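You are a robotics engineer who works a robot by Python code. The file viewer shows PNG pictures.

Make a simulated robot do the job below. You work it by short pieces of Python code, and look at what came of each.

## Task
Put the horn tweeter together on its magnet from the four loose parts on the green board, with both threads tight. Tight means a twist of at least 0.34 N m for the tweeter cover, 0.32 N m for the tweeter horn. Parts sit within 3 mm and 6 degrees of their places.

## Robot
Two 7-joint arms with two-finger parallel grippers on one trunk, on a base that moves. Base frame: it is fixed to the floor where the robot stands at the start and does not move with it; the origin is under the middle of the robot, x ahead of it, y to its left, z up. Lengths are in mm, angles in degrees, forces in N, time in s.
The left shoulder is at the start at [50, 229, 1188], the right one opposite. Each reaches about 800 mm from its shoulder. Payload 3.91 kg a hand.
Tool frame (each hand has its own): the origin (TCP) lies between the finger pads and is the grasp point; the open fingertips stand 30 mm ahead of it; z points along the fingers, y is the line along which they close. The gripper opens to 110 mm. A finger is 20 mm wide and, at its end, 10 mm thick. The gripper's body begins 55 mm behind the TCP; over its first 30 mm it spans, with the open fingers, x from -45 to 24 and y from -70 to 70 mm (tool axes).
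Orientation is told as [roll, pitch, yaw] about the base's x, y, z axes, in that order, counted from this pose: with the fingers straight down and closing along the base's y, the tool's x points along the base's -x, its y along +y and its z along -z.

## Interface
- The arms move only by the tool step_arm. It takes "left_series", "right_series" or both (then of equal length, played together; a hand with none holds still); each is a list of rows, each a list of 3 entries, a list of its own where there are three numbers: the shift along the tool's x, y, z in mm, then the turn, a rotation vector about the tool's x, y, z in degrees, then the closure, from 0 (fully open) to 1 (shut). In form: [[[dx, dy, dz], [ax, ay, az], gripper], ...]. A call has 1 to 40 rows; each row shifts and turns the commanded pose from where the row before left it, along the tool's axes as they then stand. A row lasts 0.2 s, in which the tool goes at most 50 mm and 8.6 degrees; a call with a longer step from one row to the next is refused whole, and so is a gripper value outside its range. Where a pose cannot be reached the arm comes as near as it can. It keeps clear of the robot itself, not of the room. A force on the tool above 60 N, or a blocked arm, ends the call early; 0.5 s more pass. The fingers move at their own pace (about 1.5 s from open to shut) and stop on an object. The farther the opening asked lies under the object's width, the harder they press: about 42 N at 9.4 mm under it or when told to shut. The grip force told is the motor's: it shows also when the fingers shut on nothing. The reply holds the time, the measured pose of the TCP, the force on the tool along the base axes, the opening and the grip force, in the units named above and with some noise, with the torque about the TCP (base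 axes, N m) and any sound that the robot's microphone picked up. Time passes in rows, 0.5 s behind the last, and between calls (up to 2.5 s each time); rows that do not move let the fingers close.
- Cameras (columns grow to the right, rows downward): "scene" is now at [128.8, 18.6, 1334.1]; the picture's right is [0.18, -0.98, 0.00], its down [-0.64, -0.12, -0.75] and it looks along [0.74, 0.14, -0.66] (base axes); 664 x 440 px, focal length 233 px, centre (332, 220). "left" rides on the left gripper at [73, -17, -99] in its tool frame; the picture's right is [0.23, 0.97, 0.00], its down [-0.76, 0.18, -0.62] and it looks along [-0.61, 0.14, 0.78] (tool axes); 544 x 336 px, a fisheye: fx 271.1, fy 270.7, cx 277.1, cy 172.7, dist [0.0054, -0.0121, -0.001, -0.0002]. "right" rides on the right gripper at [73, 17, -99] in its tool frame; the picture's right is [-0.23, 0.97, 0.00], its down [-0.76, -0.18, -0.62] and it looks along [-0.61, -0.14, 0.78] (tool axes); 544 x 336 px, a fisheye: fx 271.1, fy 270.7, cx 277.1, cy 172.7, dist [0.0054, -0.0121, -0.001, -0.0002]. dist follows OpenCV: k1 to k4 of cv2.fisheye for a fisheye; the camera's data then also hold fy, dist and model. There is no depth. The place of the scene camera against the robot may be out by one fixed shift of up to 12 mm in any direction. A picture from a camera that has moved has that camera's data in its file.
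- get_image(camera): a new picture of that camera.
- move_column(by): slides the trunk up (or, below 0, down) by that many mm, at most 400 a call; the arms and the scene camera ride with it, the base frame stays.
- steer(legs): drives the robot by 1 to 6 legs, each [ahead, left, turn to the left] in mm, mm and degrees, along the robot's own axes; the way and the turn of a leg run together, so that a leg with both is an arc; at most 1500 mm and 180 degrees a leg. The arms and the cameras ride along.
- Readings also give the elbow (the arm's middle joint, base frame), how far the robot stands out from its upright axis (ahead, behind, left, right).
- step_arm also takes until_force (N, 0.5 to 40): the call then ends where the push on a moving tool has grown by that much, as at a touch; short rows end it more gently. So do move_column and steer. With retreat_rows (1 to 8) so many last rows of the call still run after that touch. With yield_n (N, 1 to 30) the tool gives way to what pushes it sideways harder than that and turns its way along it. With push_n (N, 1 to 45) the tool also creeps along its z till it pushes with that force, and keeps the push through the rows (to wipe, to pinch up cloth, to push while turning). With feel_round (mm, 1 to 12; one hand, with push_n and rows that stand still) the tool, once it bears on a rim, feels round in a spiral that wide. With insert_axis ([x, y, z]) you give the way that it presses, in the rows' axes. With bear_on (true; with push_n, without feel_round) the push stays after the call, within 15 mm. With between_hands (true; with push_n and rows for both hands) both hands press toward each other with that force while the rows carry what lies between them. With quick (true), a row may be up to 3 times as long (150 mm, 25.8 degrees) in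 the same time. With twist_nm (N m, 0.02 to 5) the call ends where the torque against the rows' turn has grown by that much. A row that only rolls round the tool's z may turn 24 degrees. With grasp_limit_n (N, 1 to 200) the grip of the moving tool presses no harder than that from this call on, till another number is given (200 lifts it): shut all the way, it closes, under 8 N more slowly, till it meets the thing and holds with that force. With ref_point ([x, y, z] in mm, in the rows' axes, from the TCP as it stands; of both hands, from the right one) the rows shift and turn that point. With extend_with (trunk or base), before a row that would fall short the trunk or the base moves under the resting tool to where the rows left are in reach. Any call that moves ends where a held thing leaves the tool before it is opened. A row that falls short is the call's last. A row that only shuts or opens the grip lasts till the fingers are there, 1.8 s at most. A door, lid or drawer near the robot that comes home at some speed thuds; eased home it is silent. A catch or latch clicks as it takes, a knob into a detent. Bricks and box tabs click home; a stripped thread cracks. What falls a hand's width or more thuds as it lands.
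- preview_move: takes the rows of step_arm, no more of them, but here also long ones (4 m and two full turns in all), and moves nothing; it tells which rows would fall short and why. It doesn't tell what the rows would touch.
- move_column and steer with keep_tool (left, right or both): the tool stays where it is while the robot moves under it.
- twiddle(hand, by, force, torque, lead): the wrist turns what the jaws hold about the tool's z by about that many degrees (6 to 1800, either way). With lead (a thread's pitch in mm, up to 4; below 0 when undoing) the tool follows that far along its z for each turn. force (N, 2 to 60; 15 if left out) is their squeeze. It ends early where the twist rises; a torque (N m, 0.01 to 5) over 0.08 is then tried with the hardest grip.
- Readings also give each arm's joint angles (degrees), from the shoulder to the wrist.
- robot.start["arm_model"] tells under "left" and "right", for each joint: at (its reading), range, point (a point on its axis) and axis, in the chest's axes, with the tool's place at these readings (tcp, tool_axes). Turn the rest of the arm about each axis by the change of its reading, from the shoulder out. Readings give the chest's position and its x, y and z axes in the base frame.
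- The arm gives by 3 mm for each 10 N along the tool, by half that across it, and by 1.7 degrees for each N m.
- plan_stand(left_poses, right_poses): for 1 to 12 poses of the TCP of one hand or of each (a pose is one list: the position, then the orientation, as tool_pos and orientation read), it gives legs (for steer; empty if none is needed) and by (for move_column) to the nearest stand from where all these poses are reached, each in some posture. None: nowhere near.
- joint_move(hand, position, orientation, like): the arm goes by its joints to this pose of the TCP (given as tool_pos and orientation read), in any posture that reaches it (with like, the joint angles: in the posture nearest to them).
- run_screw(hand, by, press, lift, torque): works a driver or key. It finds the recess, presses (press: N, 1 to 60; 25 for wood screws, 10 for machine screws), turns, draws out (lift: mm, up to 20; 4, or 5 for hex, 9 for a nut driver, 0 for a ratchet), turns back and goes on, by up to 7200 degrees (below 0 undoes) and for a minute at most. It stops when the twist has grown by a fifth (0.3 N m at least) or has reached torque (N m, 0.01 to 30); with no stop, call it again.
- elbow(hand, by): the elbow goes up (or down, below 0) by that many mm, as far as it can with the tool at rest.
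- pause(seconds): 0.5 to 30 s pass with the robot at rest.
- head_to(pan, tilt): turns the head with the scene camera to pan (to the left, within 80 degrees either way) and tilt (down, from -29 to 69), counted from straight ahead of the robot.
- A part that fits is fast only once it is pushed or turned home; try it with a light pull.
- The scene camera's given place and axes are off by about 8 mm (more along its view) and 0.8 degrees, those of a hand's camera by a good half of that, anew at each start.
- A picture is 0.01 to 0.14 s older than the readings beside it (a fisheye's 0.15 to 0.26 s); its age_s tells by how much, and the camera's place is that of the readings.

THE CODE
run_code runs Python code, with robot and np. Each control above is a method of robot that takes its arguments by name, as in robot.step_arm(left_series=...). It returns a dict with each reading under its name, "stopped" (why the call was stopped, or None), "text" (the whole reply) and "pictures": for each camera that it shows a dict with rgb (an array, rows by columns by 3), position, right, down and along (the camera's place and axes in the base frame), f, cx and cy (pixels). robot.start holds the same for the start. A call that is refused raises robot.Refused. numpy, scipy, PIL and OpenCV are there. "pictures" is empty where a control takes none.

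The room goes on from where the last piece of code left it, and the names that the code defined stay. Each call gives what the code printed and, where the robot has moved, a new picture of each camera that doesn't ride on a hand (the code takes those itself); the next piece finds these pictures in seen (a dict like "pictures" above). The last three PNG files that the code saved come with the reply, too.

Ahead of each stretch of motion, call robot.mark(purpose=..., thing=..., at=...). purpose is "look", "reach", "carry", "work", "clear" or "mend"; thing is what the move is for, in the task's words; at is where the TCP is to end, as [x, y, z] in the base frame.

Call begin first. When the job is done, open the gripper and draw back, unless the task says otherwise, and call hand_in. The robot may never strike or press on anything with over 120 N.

Request:
begin()

```text
The code runs in /workdir/runs/start0.
t: 0.0
left_tool_pos: [458.8, 247.4, 1126.0]
left_orientation: [0.0, 0.0, 0.1]
left_force: [-0.4, -0.4, -0.3]
left_ft_torque: [-0.03, -0.02, 0.01]
left_grip_width: 110.0
left_grasp_force: 0.1
left_joint angles: [100.6, 50.3, -81.1, 98.4, -80.4, 105.8, -130.1]
left_elbow: [258.6, 456.1, 1231.0]
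right_tool_pos: [475.6, -88.7, 1085.1]
right_orientation: [0.1, 0.1, -0.1]
right_force: [0.7, 1.0, 0.4]
right_ft_torque: [0.0, -0.01, -0.02]
right_grip_width: 110.0
right_grasp_force: 0.0
right_joint angles: [96.8, 26.4, -83.5, 90.9, -83.7, 99.3, -114.6]
right_elbow: [333.2, -347.3, 1221.6]
trunk travel left (down, up): [-408.0, 95.0]
robot x, y, heading: [4.2, 0.9, 0.2]
stands out: [521.0, 295.0, 521.0, 412.0]
chest position: [0.2, 0.2, 1187.8]
chest axes: [[1.0, 0.0, 0.0], [0.0, 1.0, 0.0], [0.0, 0.0, 1.0]]
head pan, tilt: [10.6, 41.0]
at 0 s; pictures: scene
```

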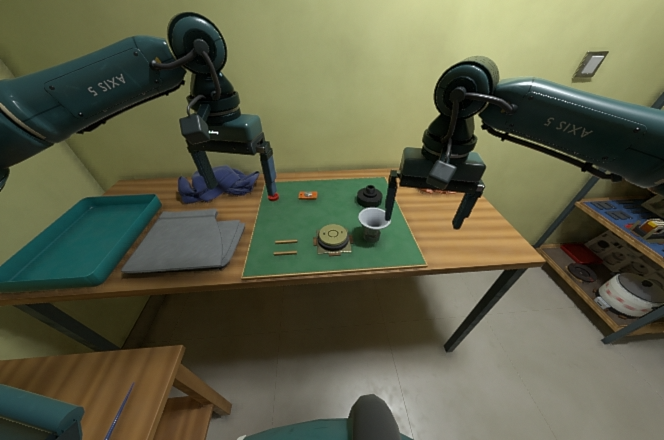

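```python
import numpy as np, cv2
from PIL import Image
print(robot.start.keys())
print(robot.start['arm_model'])
P={}
for c in ['scene','left','right']:
    r=robot.get_image(camera=c)
    p=r['pictures'][c]
    P[c]=p
    print(c,{k:v for k,v in p.items() if k!='rgb'})
Image.fromarray(P['scene']['rgb']).crop((230,160,450,290)).resize((1320,780),Image.LANCZOS).save('s.png')
Image.fromarray(P['left']['rgb']).resize((1088,672),Image.LANCZOS).save('l.png')
Image.fromarray(P['right']['rgb']).resize((1088,672),Image.LANCZOS).save('r.png')
```

```text
dict_keys(['stopped', 'text', 't', 'left_tool_pos', 'left_orientation', 'left_force', 'left_ft_torque', 'left_grip_width', 'left_grasp_force', 'left_joint angles', 'left_elbow', 'right_tool_pos', 'right_orientation', 'right_force', 'right_ft_torque', 'right_grip_width', 'right_grasp_force', 'right_joint angles', 'right_elbow', 'trunk travel left (down, up)', 'robot x, y, heading', 'stands out', 'chest position', 'chest axes', 'head pan, tilt', 'pictures', 'arm_model'])
{'left': {'at': [100.64, 50.35, -81.05, 98.35, -80.45, 105.82, -130.06], 'range': [[-66.0, 170.0], [-23.0, 147.0], [-147.0, 147.0], [2.0, 144.0], [-164.0, 164.0], [-115.0, 115.0], [-172.0, 172.0]], 'point': [[50.0, 164.6, 0.0], [50.0, 229.0, 0.0], [108.3, 300.6, 11.0], [258.8, 455.1, 42.4], [332.8, 397.9, 71.8], [459.3, 247.8, 127.5], [459.3, 247.8, 72.5]], 'axis': [[0.0, -1.0, 0.0], [-0.1846, 0.0, 0.9828], [-0.6272, -0.7699, -0.1178], [0.3001, -0.0993, -0.9487], [-0.62, 0.7355, -0.2731], [0.7647, 0.6444, -0.0005], [0.0, 0.0007, 1.0]], 'slides': [False, False, False, False, False, False, False], 'tcp': [459.3, 247.7, -62.5], 'tool_axes': [[-1.0, -0.001, 0.0], [-0.001, 1.0, -0.0007], [0.0, -0.0007, -1.0]]}, 'right': {'at': [96.83, 26.43, -83.51, 90.86, -83.67, 99.33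, -114.65], 'range': [[-66.0, 170.0], [-23.0, 147.0], [-147.0, 147.0], [2.0, 144.0], [-164.0, 164.0], [-115.0, 115.0], [-172.0, 172.0]], 'point': [[50.0, -164.6, 0.0], [50.0, -229.0, 0.0], [132.7, -270.4, 9.9], [334.1, -349.2, 36.3], [391.6, -271.8, 54.2], [475.7, -88.9, 87.5], [475.8, -88.9, 32.5]], 'axis': [[0.0, -1.0, 0.0], [0.119, 0.0, -0.9929], [0.8891, -0.4451, 0.1066], [-0.1682, -0.1011, 0.9806], [0.4122, 0.8963, 0.1632], [-0.9085, 0.4179, -0.0002], [0.0006, 0.001, -1.0]], 'slides': [False, False, False, False, False, False, False], 'tcp': [475.8, -88.7, -102.5], 'tool_axes': [[-1.0, 0.0009, -0.0006], [0.0009, 1.0, 0.001], [0.0006, 0.001, -1.0]]}}
scene {'position': array([ 128.8,   18.6, 1334.1]), 'right': array([ 0.184 , -0.9829,  0.    ]), 'down': array([-0.6448, -0.1207, -0.7547]), 'along': array([ 0.7419,  0.1389, -0.656 ]), 'f': 232.9, 'cx': 332.0, 'cy': 220.0, 'age_s': 0.076}
left {'position': array([ 386.2,  230.8, 1225.3]), 'right': array([-2.278e-01,  9.737e-01,  5.000e-04]), 'down': array([0.7616, 0.1779, 0.6232]), 'along': array([ 0.6066,  0.1424, -0.7821]), 'f': 271.1, 'cx': 277.1, 'cy': 172.7, 'fy': 270.7, 'dist': array([ 0.0054, -0.0121, -0.001 , -0.0002]), 'model': 'fisheye', 'age_s': 0.212}
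right {'position': array([ 402.4,  -71.7, 1184.8]), 'right': array([2.273e-01, 9.738e-01, 3.000e-04]), 'down': array([ 0.7606, -0.1777,  0.6243]), 'along': array([ 0.6081, -0.1417, -0.7812]), 'f': 271.1, 'cx': 277.1, 'cy': 172.7, 'fy': 270.7, 'dist': array([ 0.0054, -0.0121, -0.001 , -0.0002]), 'model': 'fisheye', 'age_s': 0.214}
at 0 s; pictures: s.png, l.png, r.png
```

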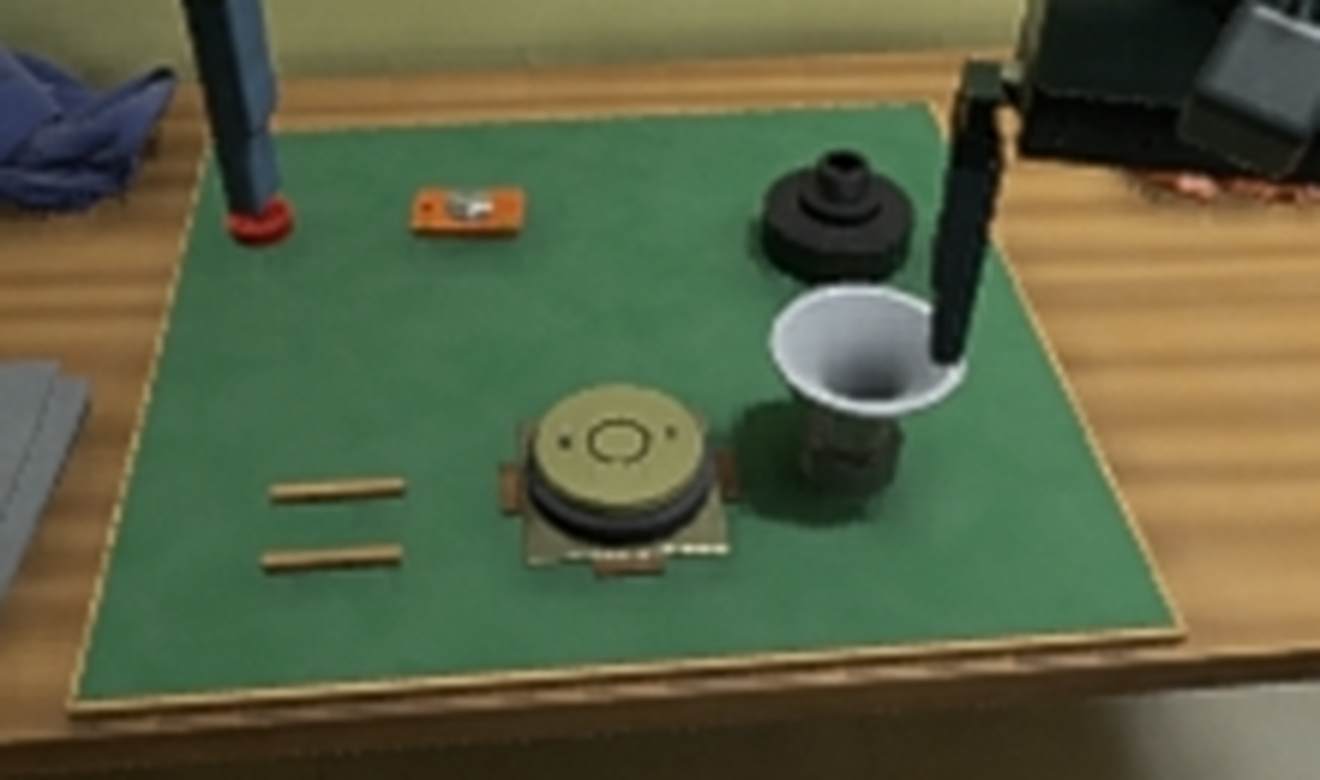

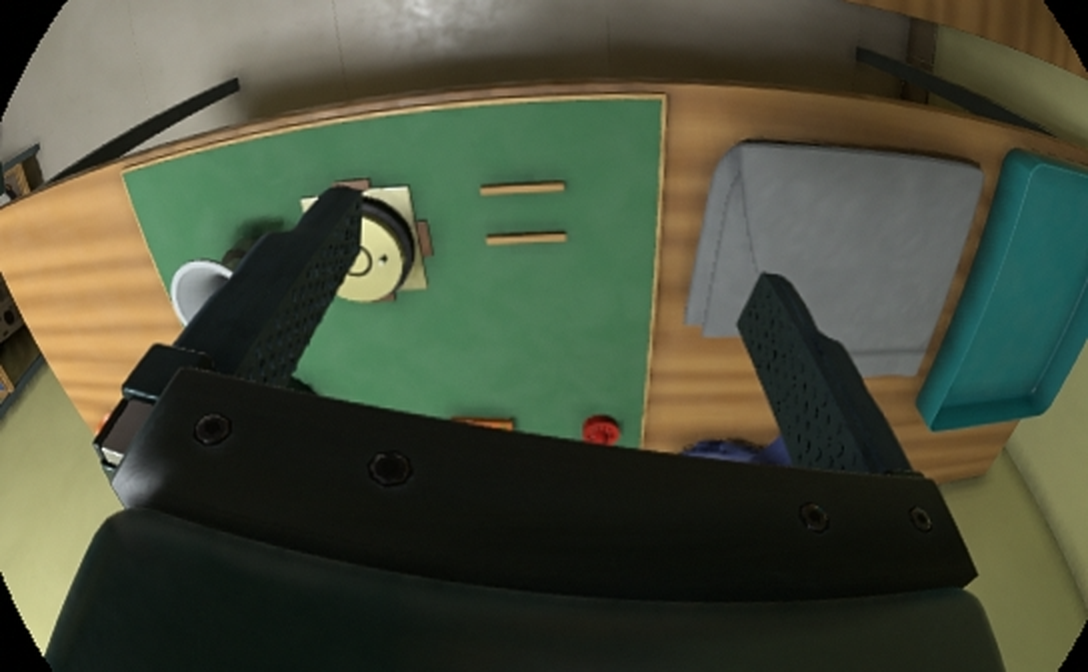

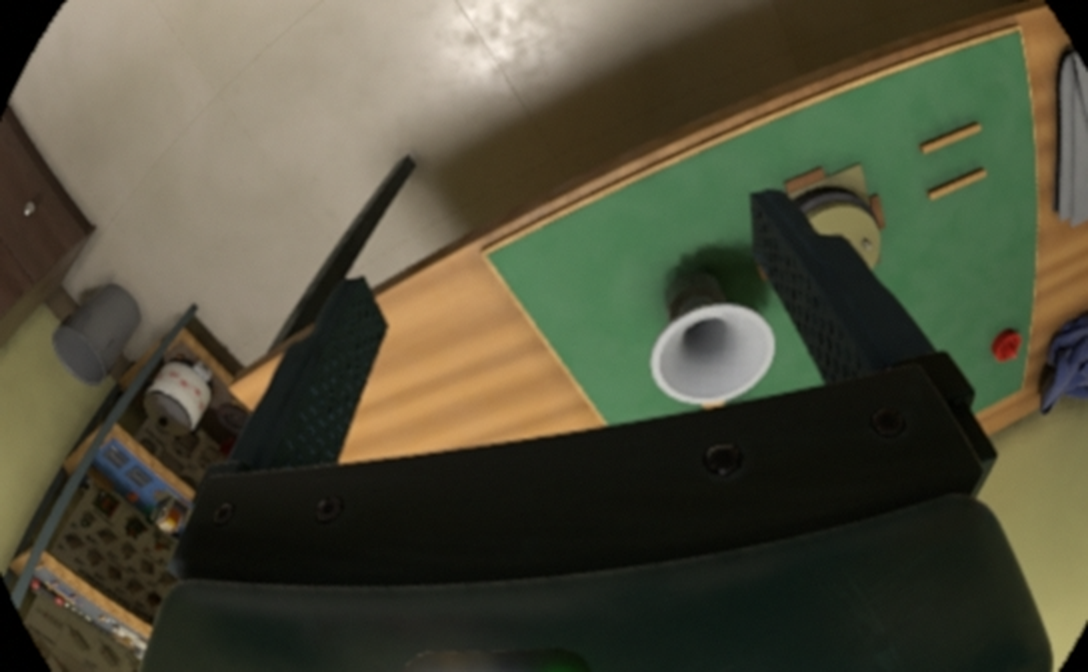

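```python
from scipy.spatial.transform import Rotation as Rot
def grab(c,n=6):
    ims=[];p=None
    for i in range(n):
        p=robot.get_image(camera=c)['pictures'][c]
        ims.append(p['rgb'].astype(float))
    p=dict(p); p['rgb']=np.mean(ims,0)
    return p
def ray(p,u,v):
    if p.get('model')=='fisheye':
        x=(u-p['cx'])/p['f']; y=(v-p['cy'])/p['fy']
        td=np.hypot(x,y); t=td; k=p['dist']
        for i in range(20):
            t=td/(1+k[0]*t**2+k[1]*t**4+k[2]*t**6+k[3]*t**8)
        s=np.sin(t)/td if td>1e-9 else 1
        d=np.array([x*s,y*s,np.cos(t)])
    else:
        d=np.array([(u-p['cx'])/p['f'],(v-p['cy'])/p['f'],1.0])
    w=d[0]*p['right']+d[1]*p['down']+d[2]*p['along']
    return w/np.linalg.norm(w)
def proj(p,X):
    X=np.atleast_2d(np.array(X,float))-p['position']
    x=X@p['right'];y=X@p['down'];z=X@p['along']
    if p.get('model')=='fisheye':
        r=np.hypot(x,y);t=np.arctan2(r,z);k=p['dist']
        td=t*(1+k[0]*t**2+k[1]*t**4+k[2]*t**6+k[3]*t**8)
        r=np.maximum(r,1e-9)
        return np.stack([p['cx']+p['f']*td*x/r,p['cy']+p['fy']*td*y/r],1)
    return np.stack([p['cx']+p['f']*x/z,p['cy']+p['f']*y/z],1)
def onz(p,u,v,z):
    d=ray(p,u,v); return p['position']+d*(z-p['position'][2])/d[2]
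def tri(obs):
    A=np.zeros((3,3));b=np.zeros(3)
    for p,u,v in obs:
        d=ray(p,u,v);M=np.eye(3)-np.outer(d,d);A+=M;b+=M@p['position']
    X=np.linalg.solve(A,b)
    res=[np.round(proj(p,X)[0]-[u,v],1).tolist() for p,u,v in obs]
    return np.round(X,1),res
def zoom(p,box,s,name,gamma=1.0,grid=None):
    im=np.clip(p['rgb'],0,255)/255.
    im=(im**gamma*255).astype(np.uint8)
    x0,y0,x1,y1=box
    c=cv2.resize(im[y0:y1,x0:x1],None,fx=s,fy=s,interpolation=cv2.INTER_CUBIC)
    if grid:
        for x in range((x0//grid+1)*grid,x1,grid):
            X=int((x-x0+0.5)*s); cv2.line(c,(X,0),(X,10),(255,255,0),1); cv2.putText(c,str(x),(X-12,22),0,0.4,(255,255,0),1)
        for y in range((y0//grid+1)*grid,y1,grid):
            Y=int((y-y0+0.5)*s); cv2.line(c,(0,Y),(10,Y),(255,255,0),1); cv2.putText(c,str(y),(12,Y+4),0,0.4,(255,255,0),1)
    Image.fromarray(c).save(name)
    return c
P0={c:grab(c,10) for c in ['scene','left','right']}
zoom(P0['scene'],(260,175,330,215),18,'a.png',0.8,10)
zoom(P0['scene'],(305,175,405,265),11,'b.png',0.6,10)
zoom(P0['left'],(70,80,330,240),5,'c.png',0.8,10)
```

```text
at 0 s; pictures: a.png, b.png, c.png
```

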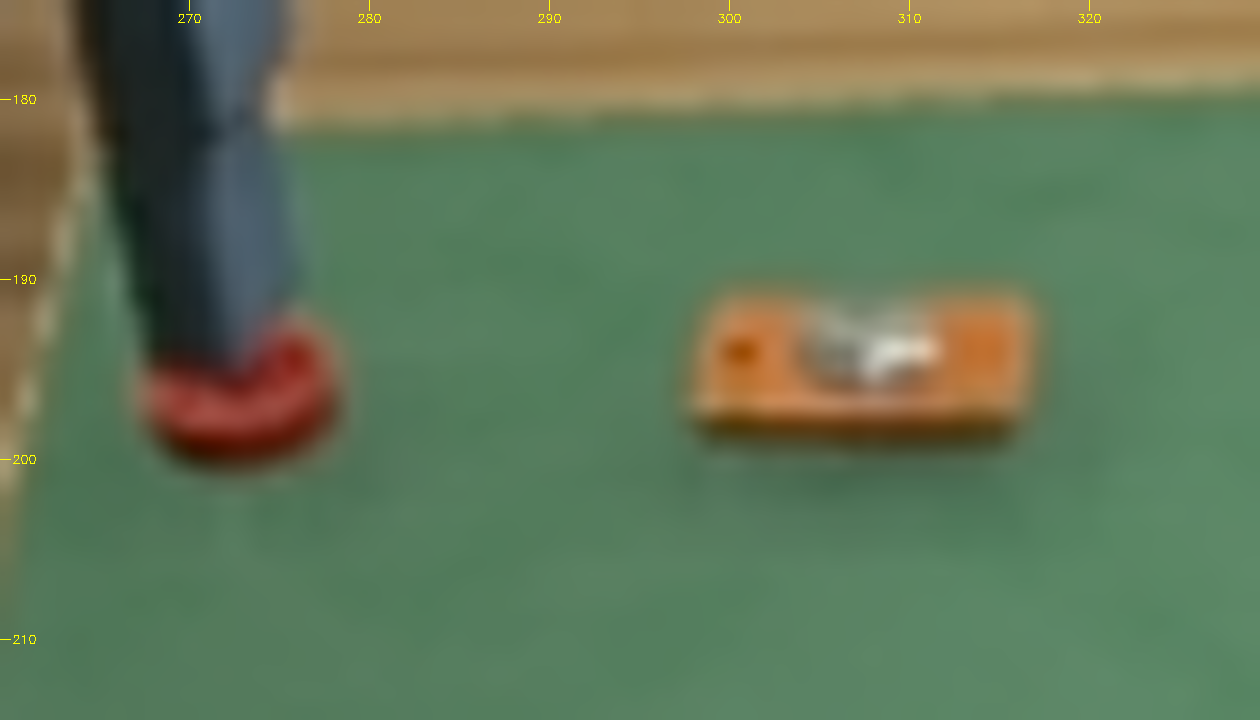

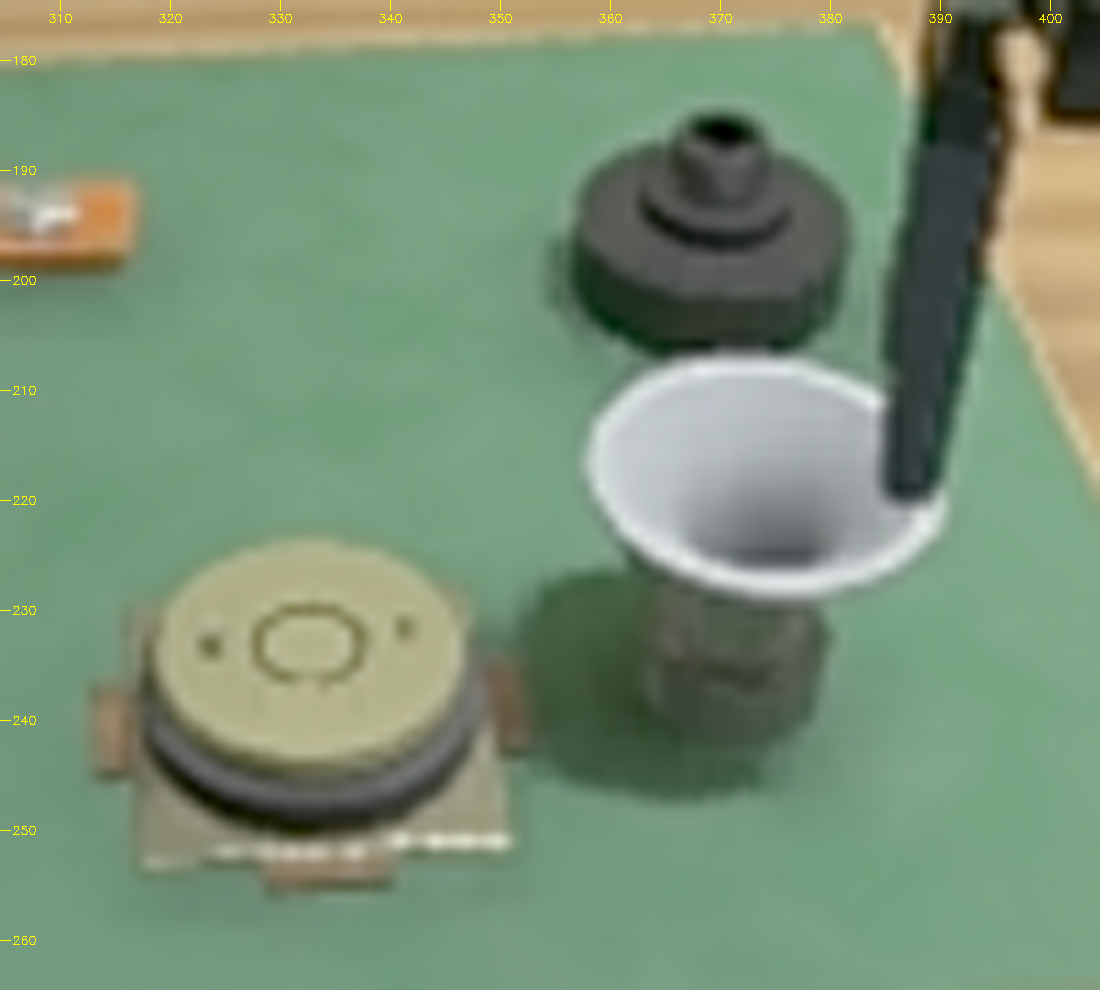

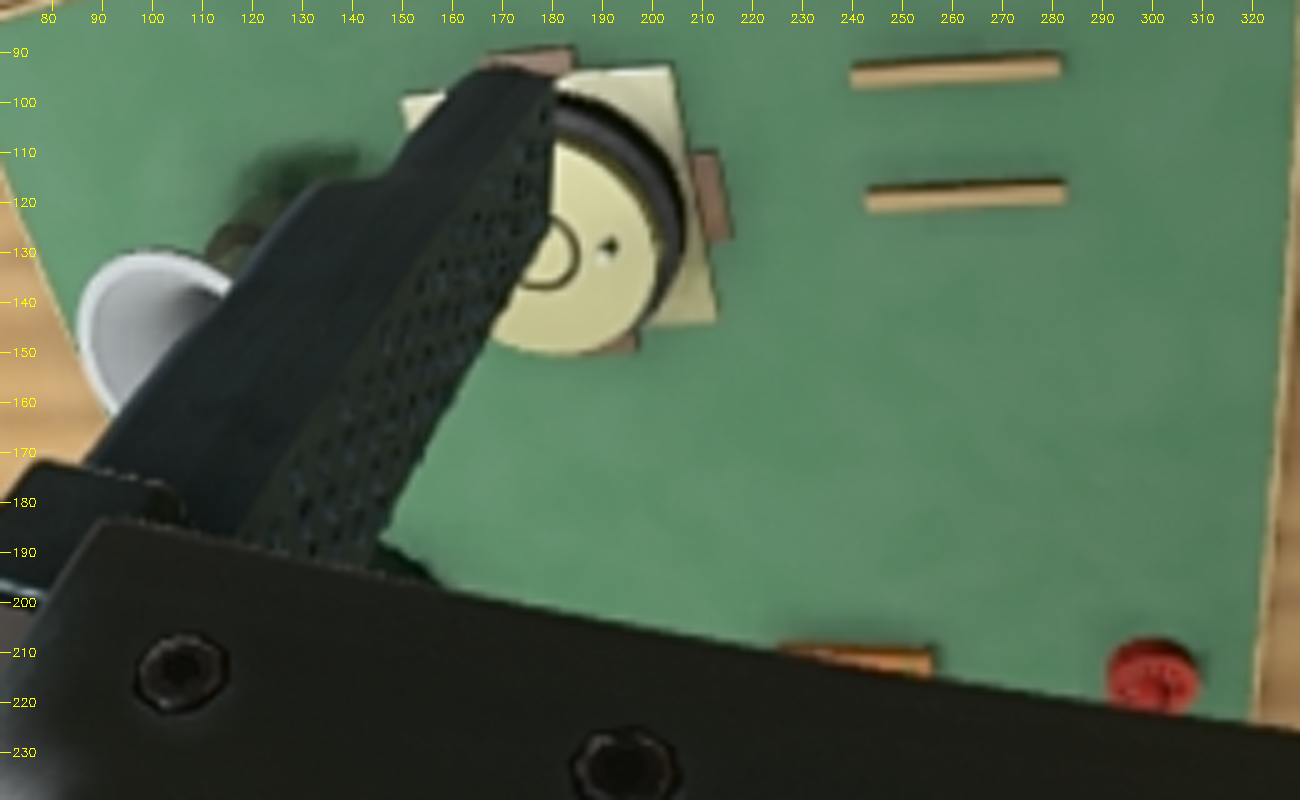

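```python
zoom(P0['right'],(310,0,544,215),5,'a.png',0.7,10)
zoom(P0['left'],(230,35,350,130),9,'b.png',0.8,10)
zoom(P0['scene'],(235,225,320,285),14,'c.png',0.8,10)
```

```text
at 0 s; pictures: a.png, b.png, c.png
```

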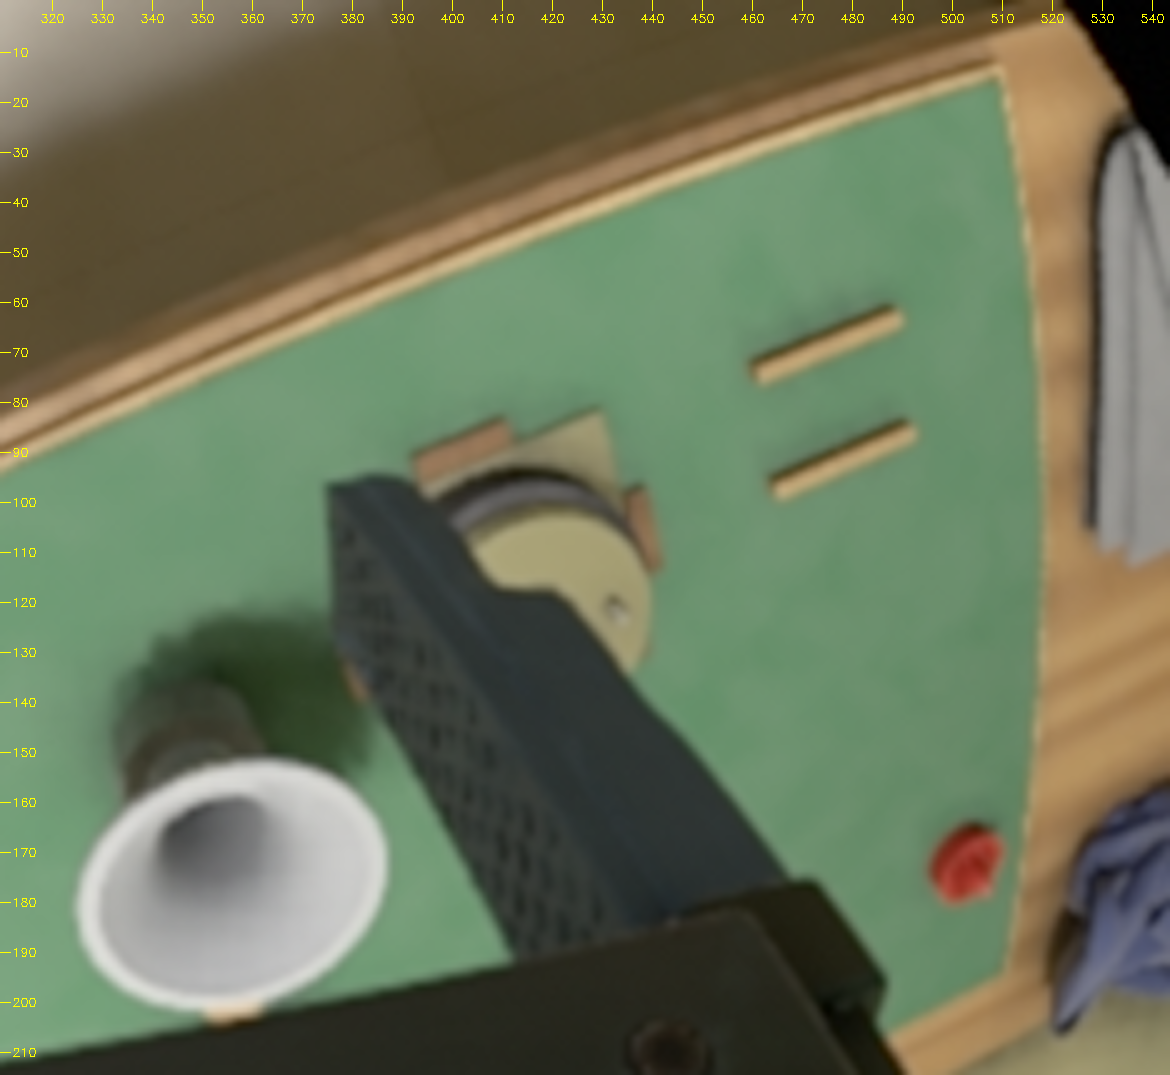

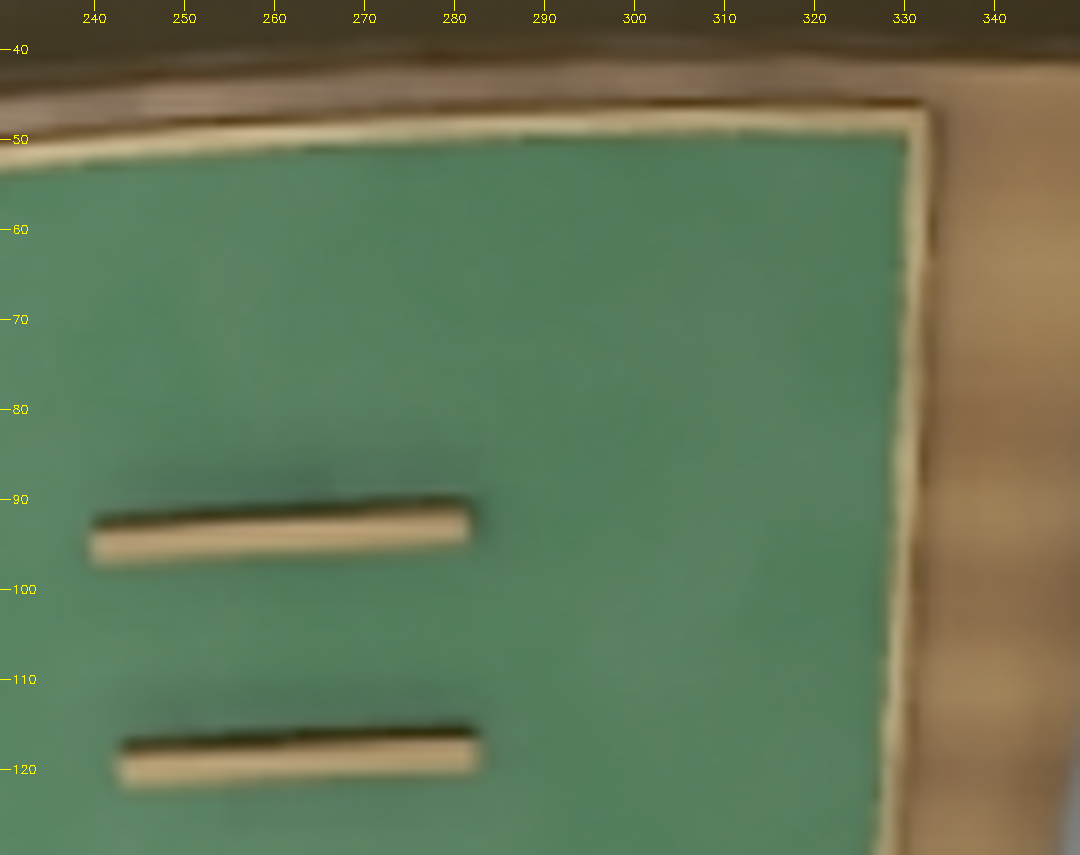

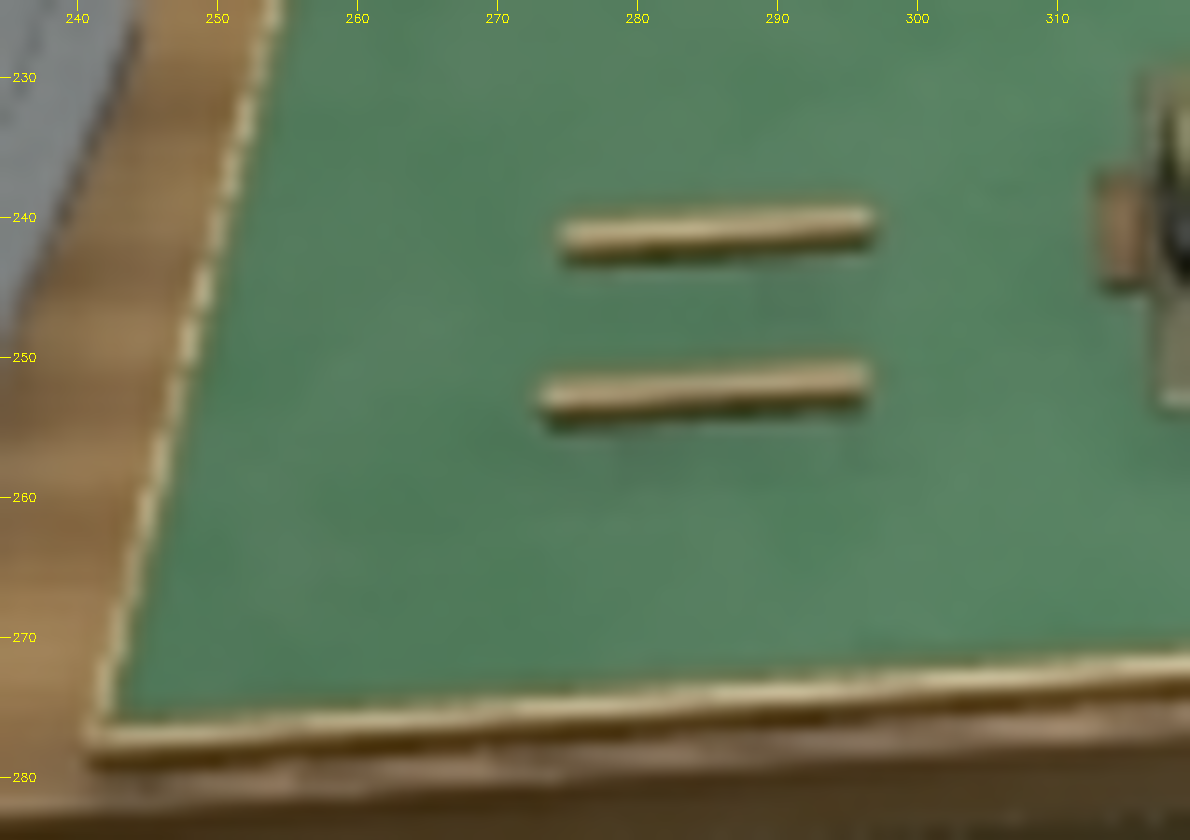

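```python
S,L,Rr=P0['scene'],P0['left'],P0['right']
pts={'corner':[(S,242.8,276.4),(L,330.2,49.7),(Rr,509,15)],
'rail1L':[(S,273,252.8),(L,281.7,93),(Rr,490,63)],
'rail1R':[(S,296.5,251.3),(L,239.6,95.4),(Rr,460.3,74.5)],
'rail2L':[(S,274.5,241.3),(L,282.8,118.4),(Rr,492.7,86)],
'rail2R':[(S,297,240),(L,242.8,120.2),(Rr,464,98)],
'pinL':[(S,323.6,233.2),(L,191.6,128.7),(Rr,432,120.5)],
'plug':[(S,272.8,196.2),(L,300,216),(Rr,503,173)],
'plateCornerNL':[(S,317.4,253.2),(L,203.6,93),(Rr,429.6,81.5)]}
for k,o in pts.items():
    print(k,tri(o),'LR only',tri(o[1:]))
print('horn',tri([(S,374.3,217.6),(Rr,356,176.5)]))
```

```text
corner (array([459. , 333.1, 791.7]), [[-0.6, 0.9], [-1.3, 0.1], [0.8, 1.0]]) LR only (array([458.5, 336.3, 786.3]), [[0.1, -0.3], [0.0, 0.3]])
rail1L (array([549.1, 276.6, 800.9]), [[0.1, 0.7], [-0.2, 0.1], [0.8, 0.8]]) LR only (array([549.3, 277.2, 797.8]), [[0.1, -0.4], [0.0, 0.3]])
rail1R (array([568.9, 208.9, 799.2]), [[0.4, 0.8], [-0.0, -0.0], [1.2, 1.1]]) LR only (array([569.2, 208.8, 795.8]), [[0.1, -0.6], [0.1, 0.6]])
rail2L (array([595. , 289.8, 801. ]), [[0.1, 0.6], [-0.2, 0.0], [0.7, 0.8]]) LR only (array([595.4, 290.4, 798.3]), [[0.1, -0.4], [0.0, 0.4]])
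rail2R (array([615.2, 222.1, 798.6]), [[0.2, 0.7], [-0.1, 0.0], [0.9, 1.0]]) LR only (array([615.7, 222.2, 795.6]), [[0.1, -0.5], [0.1, 0.5]])
pinL (array([633.6, 137.9, 827.2]), [[0.5, 0.5], [0.3, -0.1], [1.1, 0.8]]) LR only (array([634.1, 137.1, 825.2]), [[0.1, -0.5], [0.1, 0.5]])
plug (array([826.8, 387.8, 802.1]), [[-0.3, 0.2], [-0.3, -0.3], [0.0, 0.6]]) LR only (array([827.4, 389. , 800.8]), [[0.1, -0.4], [0.0, 0.4]])
plateCornerNL (array([577.4, 146.4, 795.6]), [[0.3, 0.5], [0.1, -0.2], [0.9, 0.9]]) LR only (array([577.6, 146. , 793.4]), [[0.1, -0.6], [0.1, 0.6]])
horn (array([683.1, -10.2, 872.2]), [[0.4, 0.7], [1.2, 1.0]])
at 0 s; pictures: none, as the robot has not moved
```

```python
def f(u,v,z,p=None): return np.round(onz(p or S,u+0.2,v+0.6,z),1)
print('mag',f(332.7,233,827),'edges',f(318.3,234,827),f(346.8,232.5,827),'pins',f(323.6,233.2,827),f(341.3,231.7,827),'ring',f(327.8,233.3,827),f(337.5,232.8,827))
print('dia',f(298,197.5,802),f(316.6,197.3,802),f(316.8,190.8,802),f(299.2,191,802),'hole',f(300.7,194,802))
print('cover',f(356.5,196.5,822),f(381.8,196.5,822),f(370,186.3,860),f(368,207,792))
print('horn',f(357.8,216,872),f(390.6,219.5,872))
print('board',f(242.8,276.4,791),f(427,265,791),f(385,177,791),f(265,182.5,791))
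print('table',f(0,303,785),f(545,262,785),f(118,180,785))
print('side table', f(184,346,450),f(184,346,600),f(184,346,700))
print('legs',f(448,350,0))
for yaw in [16]:
    r=robot.plan_stand(left_poses=[[865,270,815,0,0,yaw],[827,388,815,0,0,yaw],[642,110,850,0,0,yaw],[642,110,950,0,0,yaw]],right_poses=[[870,10,820,0,0,yaw],[683,-10,860,0,0,yaw],[642,110,850,0,0,yaw],[642,110,980,0,0,yaw]])
    print(r['text'])
```

```text
mag [639.4 111.4 827. ] edges [626.9 154.4 827. ] [649.7  68.6 827. ] pins [633.4 139.  827. ] [650.1  86.  827. ] ring [635.3 126.1 827. ] [643.1  96.8 827. ]
dia [834.4 285.  802. ] [849.1 213.9 802. ] [893.2 223.6 802. ] [878.7 293.3 802. ] hole [859.3 281.4 802. ]
cover [854.8  59.6 822. ] [872.4 -34.4 822. ] [875.   14.1 860. ] [837.3  12.  792. ]
horn [681.8  40.8 872. ] [683.7 -58.4 872. ]
board [460.7 331.9 791. ] [ 595.6 -175.   791. ] [1072.7  -48.1  791. ] [929.9 464.  791. ]
table [275.9 904.8 785. ] [ 676.8 -522.8  785. ] [ 837.7 1122.   785. ]
side table [356.5 596.6 450. ] [317.9 498.5 600. ] [292.1 433.1 700. ]
legs [ 712.4 -499.6    0. ]
legs: [[375.0, 0.0, 0.0]]
by: -100.0
at 0 s; pictures: scene
```

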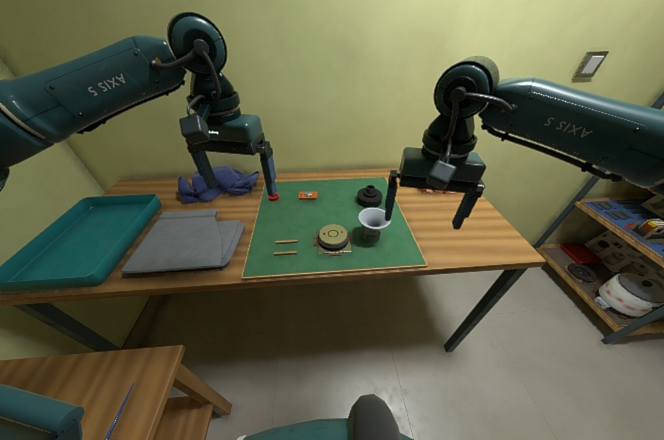

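```python
robot.mark(purpose='look',thing='room between the base and the table',at=[459,247,1126])
r=robot.head_to(pan=0,tilt=56)
print(r['text'])
S1=grab('scene',6)
zoom(S1,(0,0,664,440),2,'a.png',0.8,50)
```

```text
t: 1.2
left_tool_pos: [458.8, 247.4, 1126.0]
left_orientation: [0.0, 0.0, 0.1]
left_force: [0.3, 0.2, 1.1]
left_ft_torque: [-0.02, 0.02, 0.03]
left_grip_width: 110.0
left_grasp_force: 0.1
left_joint angles: [100.6, 50.3, -81.1, 98.4, -80.4, 105.8, -130.1]
left_elbow: [258.6, 456.1, 1231.0]
right_tool_pos: [475.6, -88.7, 1085.1]
right_orientation: [0.1, 0.1, -0.1]
right_force: [0.7, 0.6, 0.4]
right_ft_torque: [0.01, -0.03, 0.0]
right_grip_width: 110.0
right_grasp_force: 0.1
right_joint angles: [96.8, 26.4, -83.5, 90.9, -83.7, 99.3, -114.6]
right_elbow: [333.2, -347.3, 1221.6]
trunk travel left (down, up): [-408.0, 95.0]
robot x, y, heading: [4.2, 0.9, 0.2]
stands out: [521.0, 295.0, 521.0, 412.0]
chest position: [0.2, 0.2, 1187.8]
chest axes: [[1.0, 0.0, 0.0], [0.0, 1.0, 0.0], [0.0, 0.0, 1.0]]
head pan, tilt: [0.1, 56.0]
at 1 s; pictures: scene, a.png
```

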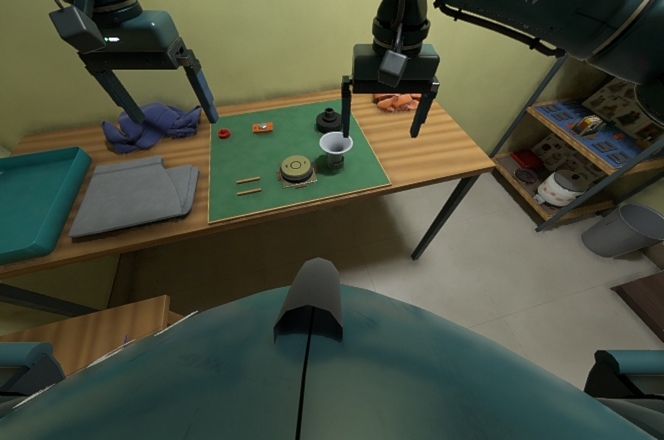

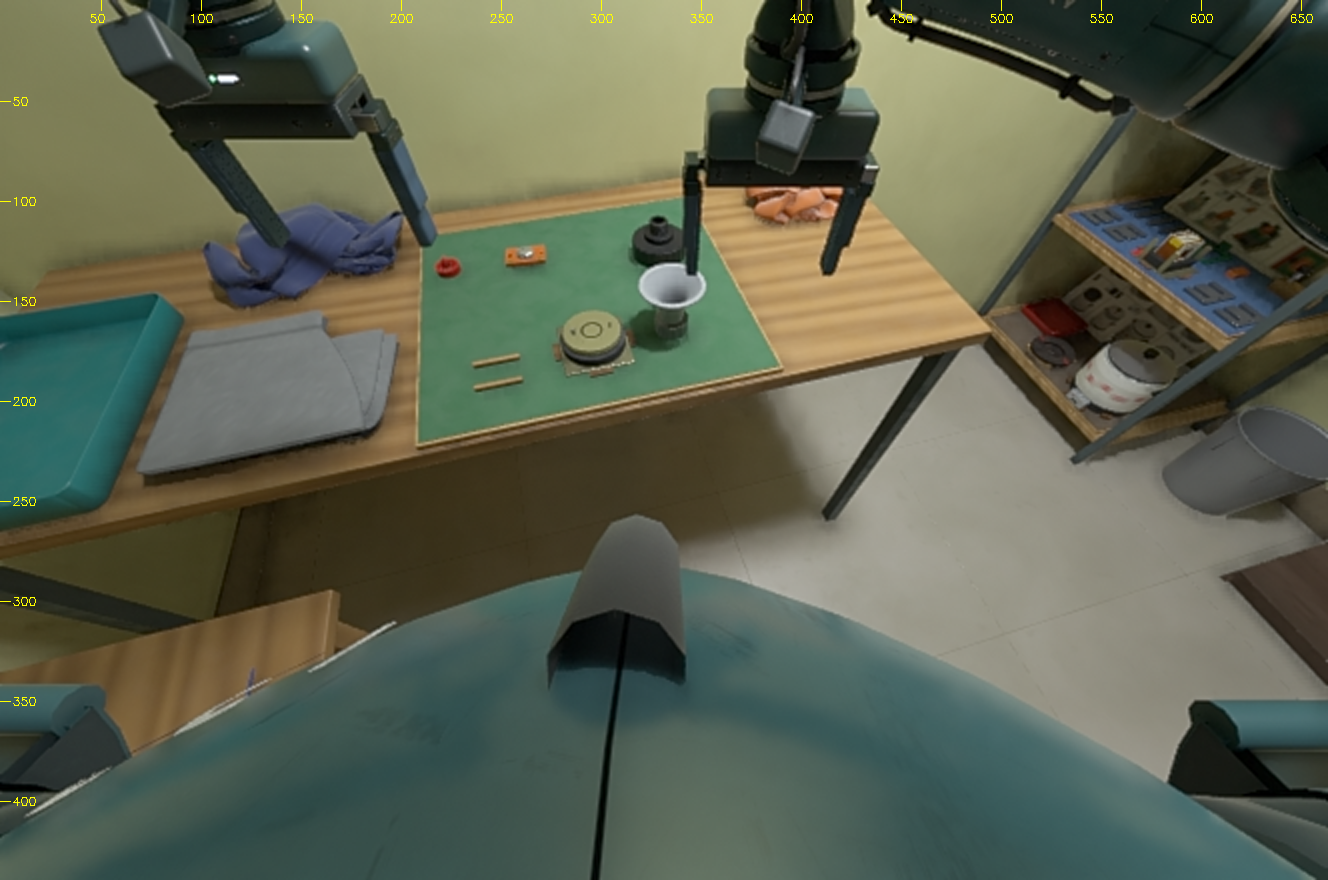

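```python
print({k:v for k,v in S1.items() if k!='rgb'})
print('gray tip',tri([(S,370,394),(S1,318,257.5)]))
print('side corner',tri([(S,184,346),(S1,166,295)]))
from scipy.optimize import least_squares
AM=robot.start['arm_model']
def fk(h,q,full=False):
    m=AM[h];R=np.eye(3);t=np.zeros(3);pts=[]
    for i in range(7):
        a=np.array(m['axis'][i]);a=a/np.linalg.norm(a);p=np.array(m['point'][i])
        pts.append(R@p+t)
        Ri=Rot.from_rotvec(a*np.radians(q[i]-m['at'][i])).as_matrix()
        t=t+R@(p-Ri@p);R=R@Ri
    pos=R@np.array(m['tcp'])+t; Rt=R@np.array(m['tool_axes']).T
    return (pos,Rt,pts) if full else (pos,Rt)
R0=np.diag([-1.,1,-1])
def ori2R(o): return Rot.from_euler('xyz',o,degrees=True).as_matrix()@R0
def R2ori(R): return Rot.from_matrix(R@R0.T).as_euler('xyz',degrees=True)
def ik(h,pos,ori,stand,q0=None):
    x,y,hd,z=stand
    Rc=Rot.from_euler('z',hd,degrees=True).as_matrix()
    p=Rc.T@(np.array(pos)-[x,y,z]);Rt=Rc.T@ori2R(ori)
    rg=np.array(AM[h]['range']); q0=np.array(AM[h]['at'] if q0 is None else q0)
    def res(q):
        a,b=fk(h,q)
        return np.r_[a-p,Rot.from_matrix(b@Rt.T).as_rotvec()*300,(q-q0)*0.01]
    s=least_squares(res,np.clip(q0,rg[:,0]+2.1,rg[:,1]-2.1),bounds=(rg[:,0]+2,rg[:,1]-2))
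    return np.round(s.x),round(np.linalg.norm(s.fun[:6]),1)
n=np.array([0.963,0.270]);tt=np.array([-0.270,0.963])
for d,c,z in [(290,-50,1088),(310,-50,1088),(310,-50,1130),(290,-50,1050)]:
    xy=d*n+c*tt; st=(xy[0],xy[1],15.7,z); print('stand',np.round(st))
    for h,nm,p in [('left','dia',[864,254,815]),('left','plug',[827,388,815]),('left','mag',[640,111,850]),('right','cover',[865,12,820]),('right','coverup',[865,12,920]),('right','horn',[683,-10,860]),('right','mag',[640,111,850]),('right','maghi',[640,111,980])]:
        print('  ',h,nm,*ik(h,p,[0,0,15.7],st))
```

```text
{'position': array([1.1290e+02, 1.0000e-01, 1.3098e+03]), 'right': array([ 0.0014, -1.    ,  0.    ]), 'down': array([-0.8289, -0.0012, -0.5594]), 'along': array([ 5.594e-01,  8.000e-04, -8.289e-01]), 'f': 232.9, 'cx': 332.0, 'cy': 220.0, 'age_s': 0.076}
gray tip (array([ 158.3,    7. , 1211.1]), [[0.9, -0.6], [-0.8, 0.6]])
side corner (array([316. , 494.5, 609.5]), [[-0.3, 0.2], [0.3, -0.3]])
stand [ 293.   30.   16. 1088.]
   left dia [  82.    2.  -92.   37.  -93.   83. -144.] 0.0
   left plug [  82.   22.  -91.   51.  -93.   82. -151.] 0.0
   left mag [ 82.  14. -91. 107. -99.  90. -87.] 0.0
   right cover [  82.   31.  -92.   76.  -95.   83. -134.] 0.0
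   right coverup [  91.   32.  -88.   78.  -90.   93. -134.] 0.0
   right horn [  84.   45.  -91.  123.  -96.   88. -102.] 0.0
   right mag [ 83.  20. -92. 112. -98.  88. -88.] 0.0
   right maghi [ 98.  20. -83. 110. -79.  97. -88.] 0.0
stand [ 312.   36.   16. 1088.]
   left dia [  82.    7.  -92.   49.  -94.   83. -138.] 0.0
   left plug [  82.   26.  -91.   60.  -94.   82. -146.] 0.0
   left mag [ 81.  14. -91. 111. -99.  91. -83.] 0.0
   right cover [  82.   34.  -92.   82.  -96.   83. -131.] 0.0
   right coverup [  91.   34.  -87.   84.  -90.   93. -130.] 0.0
   right horn [ 84.  46. -91. 127. -97.  88. -99.] 0.0
   right mag [ 83.  20. -92. 115. -98.  89. -84.] 0.0
   right maghi [ 98.  20. -83. 114. -79.  96. -85.] 0.0
stand [ 312.   36.   16. 1130.]
   left dia [  78.    5.  -93.   45.  -96.   79. -140.] 0.0
   left plug [  78.   25.  -92.   57.  -95.   78. -147.] 0.0
   left mag [  76.   14.  -93.  109. -105.   89.  -84.] 0.0
   right cover [  78.   32.  -94.   80.  -98.   78. -132.] 0.0
   right coverup [  87.   34.  -89.   84.  -92.   89. -130.] 0.0
   right horn [  79.   45.  -95.  125. -104.   84.  -99.] 0.0
   right mag [  78.   20.  -95.  114. -104.   86.  -85.] 0.0
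   right maghi [ 93.  20. -86. 116. -85.  94. -84.] 0.0
stand [ 293.   30.   16. 1050.]
   left dia [  86.    3.  -91.   40.  -92.   86. -143.] 0.0
   left plug [  85.   23.  -90.   53.  -92.   86. -150.] 0.0
   left mag [ 87.  14. -89. 108. -93.  92. -86.] 0.0
   right cover [  86.   32.  -90.   77.  -93.   87. -134.] 0.0
   right coverup [  94.   31.  -86.   77.  -88.   97. -134.] 0.0
   right horn [  88.   45.  -88.  123.  -91.   91. -102.] 0.0
   right mag [ 87.  20. -89. 112. -92.  91. -88.] 0.0
   right maghi [102.  19. -80. 108. -75.  99. -89.] 0.0
at 1 s; pictures: none, as the robot has not moved
```

```python
robot.mark(purpose='reach',thing='stand at the green board',at=[680,400,1036])
r=robot.steer(legs=[[305,0,15.5]])
print(r['text'])
if r['stopped'] is None:
    r=robot.move_column(by=-90)
    print(r['text'])
last=r
P1={c:grab(c,10) for c in ['scene','left','right']}
zoom(P1['left'],(0,0,544,336),2,'a.png',0.8,50)
zoom(P1['right'],(0,0,544,336),2,'b.png',0.7,50)
```

```text
t: 3.5
left_tool_pos: [679.4, 396.6, 1126.1]
left_orientation: [0.0, 0.0, 15.1]
left_force: [-0.6, 0.4, 0.0]
left_ft_torque: [0.0, -0.02, 0.0]
left_grip_width: 110.0
left_grasp_force: 0.1
left_joint angles: [100.6, 50.3, -81.1, 98.4, -80.5, 105.8, -130.1]
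left_elbow: [434.0, 548.7, 1229.9]
right_tool_pos: [782.3, 77.7, 1084.8]
right_orientation: [0.1, 0.0, 15.0]
right_force: [0.3, 0.2, 0.5]
right_ft_torque: [-0.03, 0.01, 0.0]
right_grip_width: 110.0
right_grasp_force: 0.1
right_joint angles: [96.8, 26.4, -83.5, 90.9, -83.7, 99.3, -114.6]
right_elbow: [712.8, -212.1, 1224.2]
trunk travel left (down, up): [-408.0, 95.0]
robot x, y, heading: [298.0, 38.2, 14.9]
stands out: [521.0, 295.0, 521.0, 412.0]
chest position: [299.6, 39.2, 1187.8]
chest axes: [[0.9659, 0.2588, -0.0004], [-0.2588, 0.9659, 0.0], [0.0004, 0.0001, 1.0]]
head pan, tilt: [0.1, 56.0]
t: 5.3
left_tool_pos: [678.8, 397.1, 1035.5]
left_orientation: [0.0, 0.0, 15.1]
left_force: [0.0, -0.1, -0.5]
left_ft_torque: [0.04, 0.02, 0.02]
left_grip_width: 110.0
left_grasp_force: 0.2
left_joint angles: [99.9, 50.4, -80.4, 98.5, -80.9, 105.9, -130.0]
left_elbow: [431.7, 548.6, 1141.5]
right_tool_pos: [781.4, 77.5, 995.6]
right_orientation: [0.1, 0.0, 15.0]
right_force: [0.4, 0.0, 0.3]
right_ft_torque: [0.06, -0.01, 0.02]
right_grip_width: 110.0
right_grasp_force: 0.0
right_joint angles: [96.2, 26.4, -83.1, 90.9, -84.2, 99.5, -114.6]
right_elbow: [714.6, -212.4, 1133.9]
trunk travel left (down, up): [-318.0, 185.0]
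robot x, y, heading: [298.5, 38.3, 14.9]
stands out: [521.0, 295.0, 522.0, 412.0]
chest position: [298.0, 39.1, 1100.0]
chest axes: [[0.9659, 0.259, 0.0002], [-0.259, 0.9659, 0.0], [-0.0002, -0.0001, 1.0]]
head pan, tilt: [0.1, 56.0]
at 5 s; pictures: scene, a.png, b.png
```

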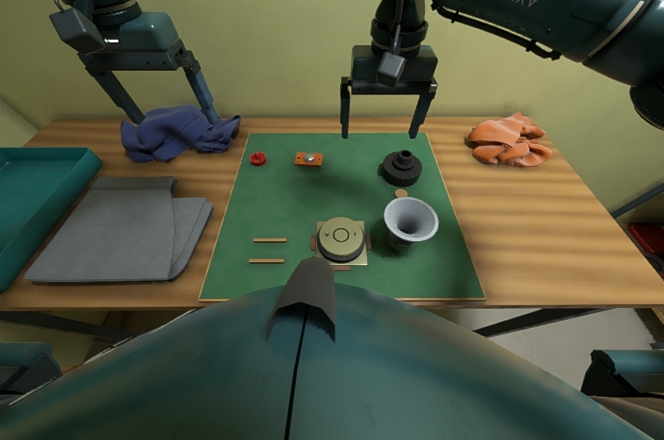

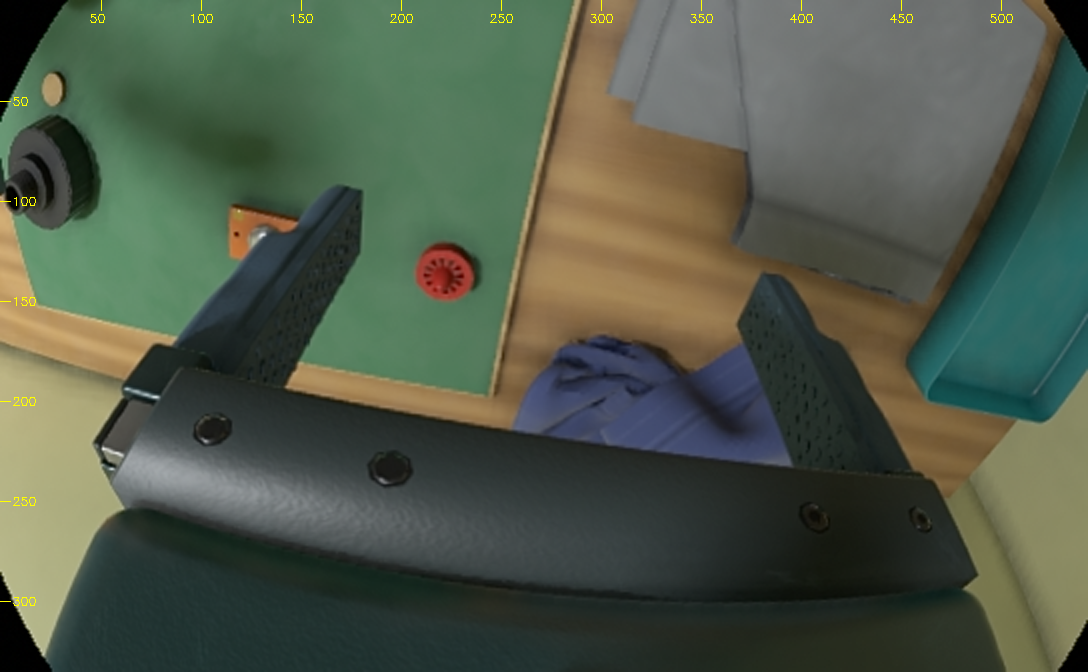

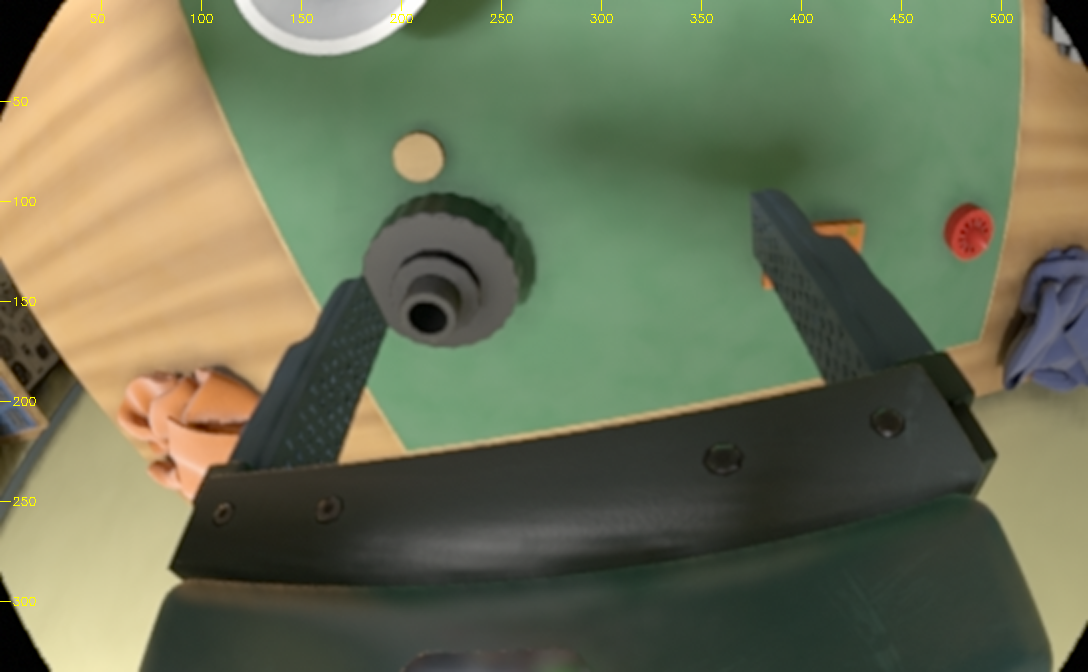

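```python
zoom(P1['scene'],(240,140,335,180),14,'a.png',0.8,10)
zoom(P1['scene'],(300,140,450,280),8,'b.png',0.6,10)
zoom(P1['left'],(100,85,260,165),8,'c.png',0.8,10)
```

```text
at 5 s; pictures: a.png, b.png, c.png
```

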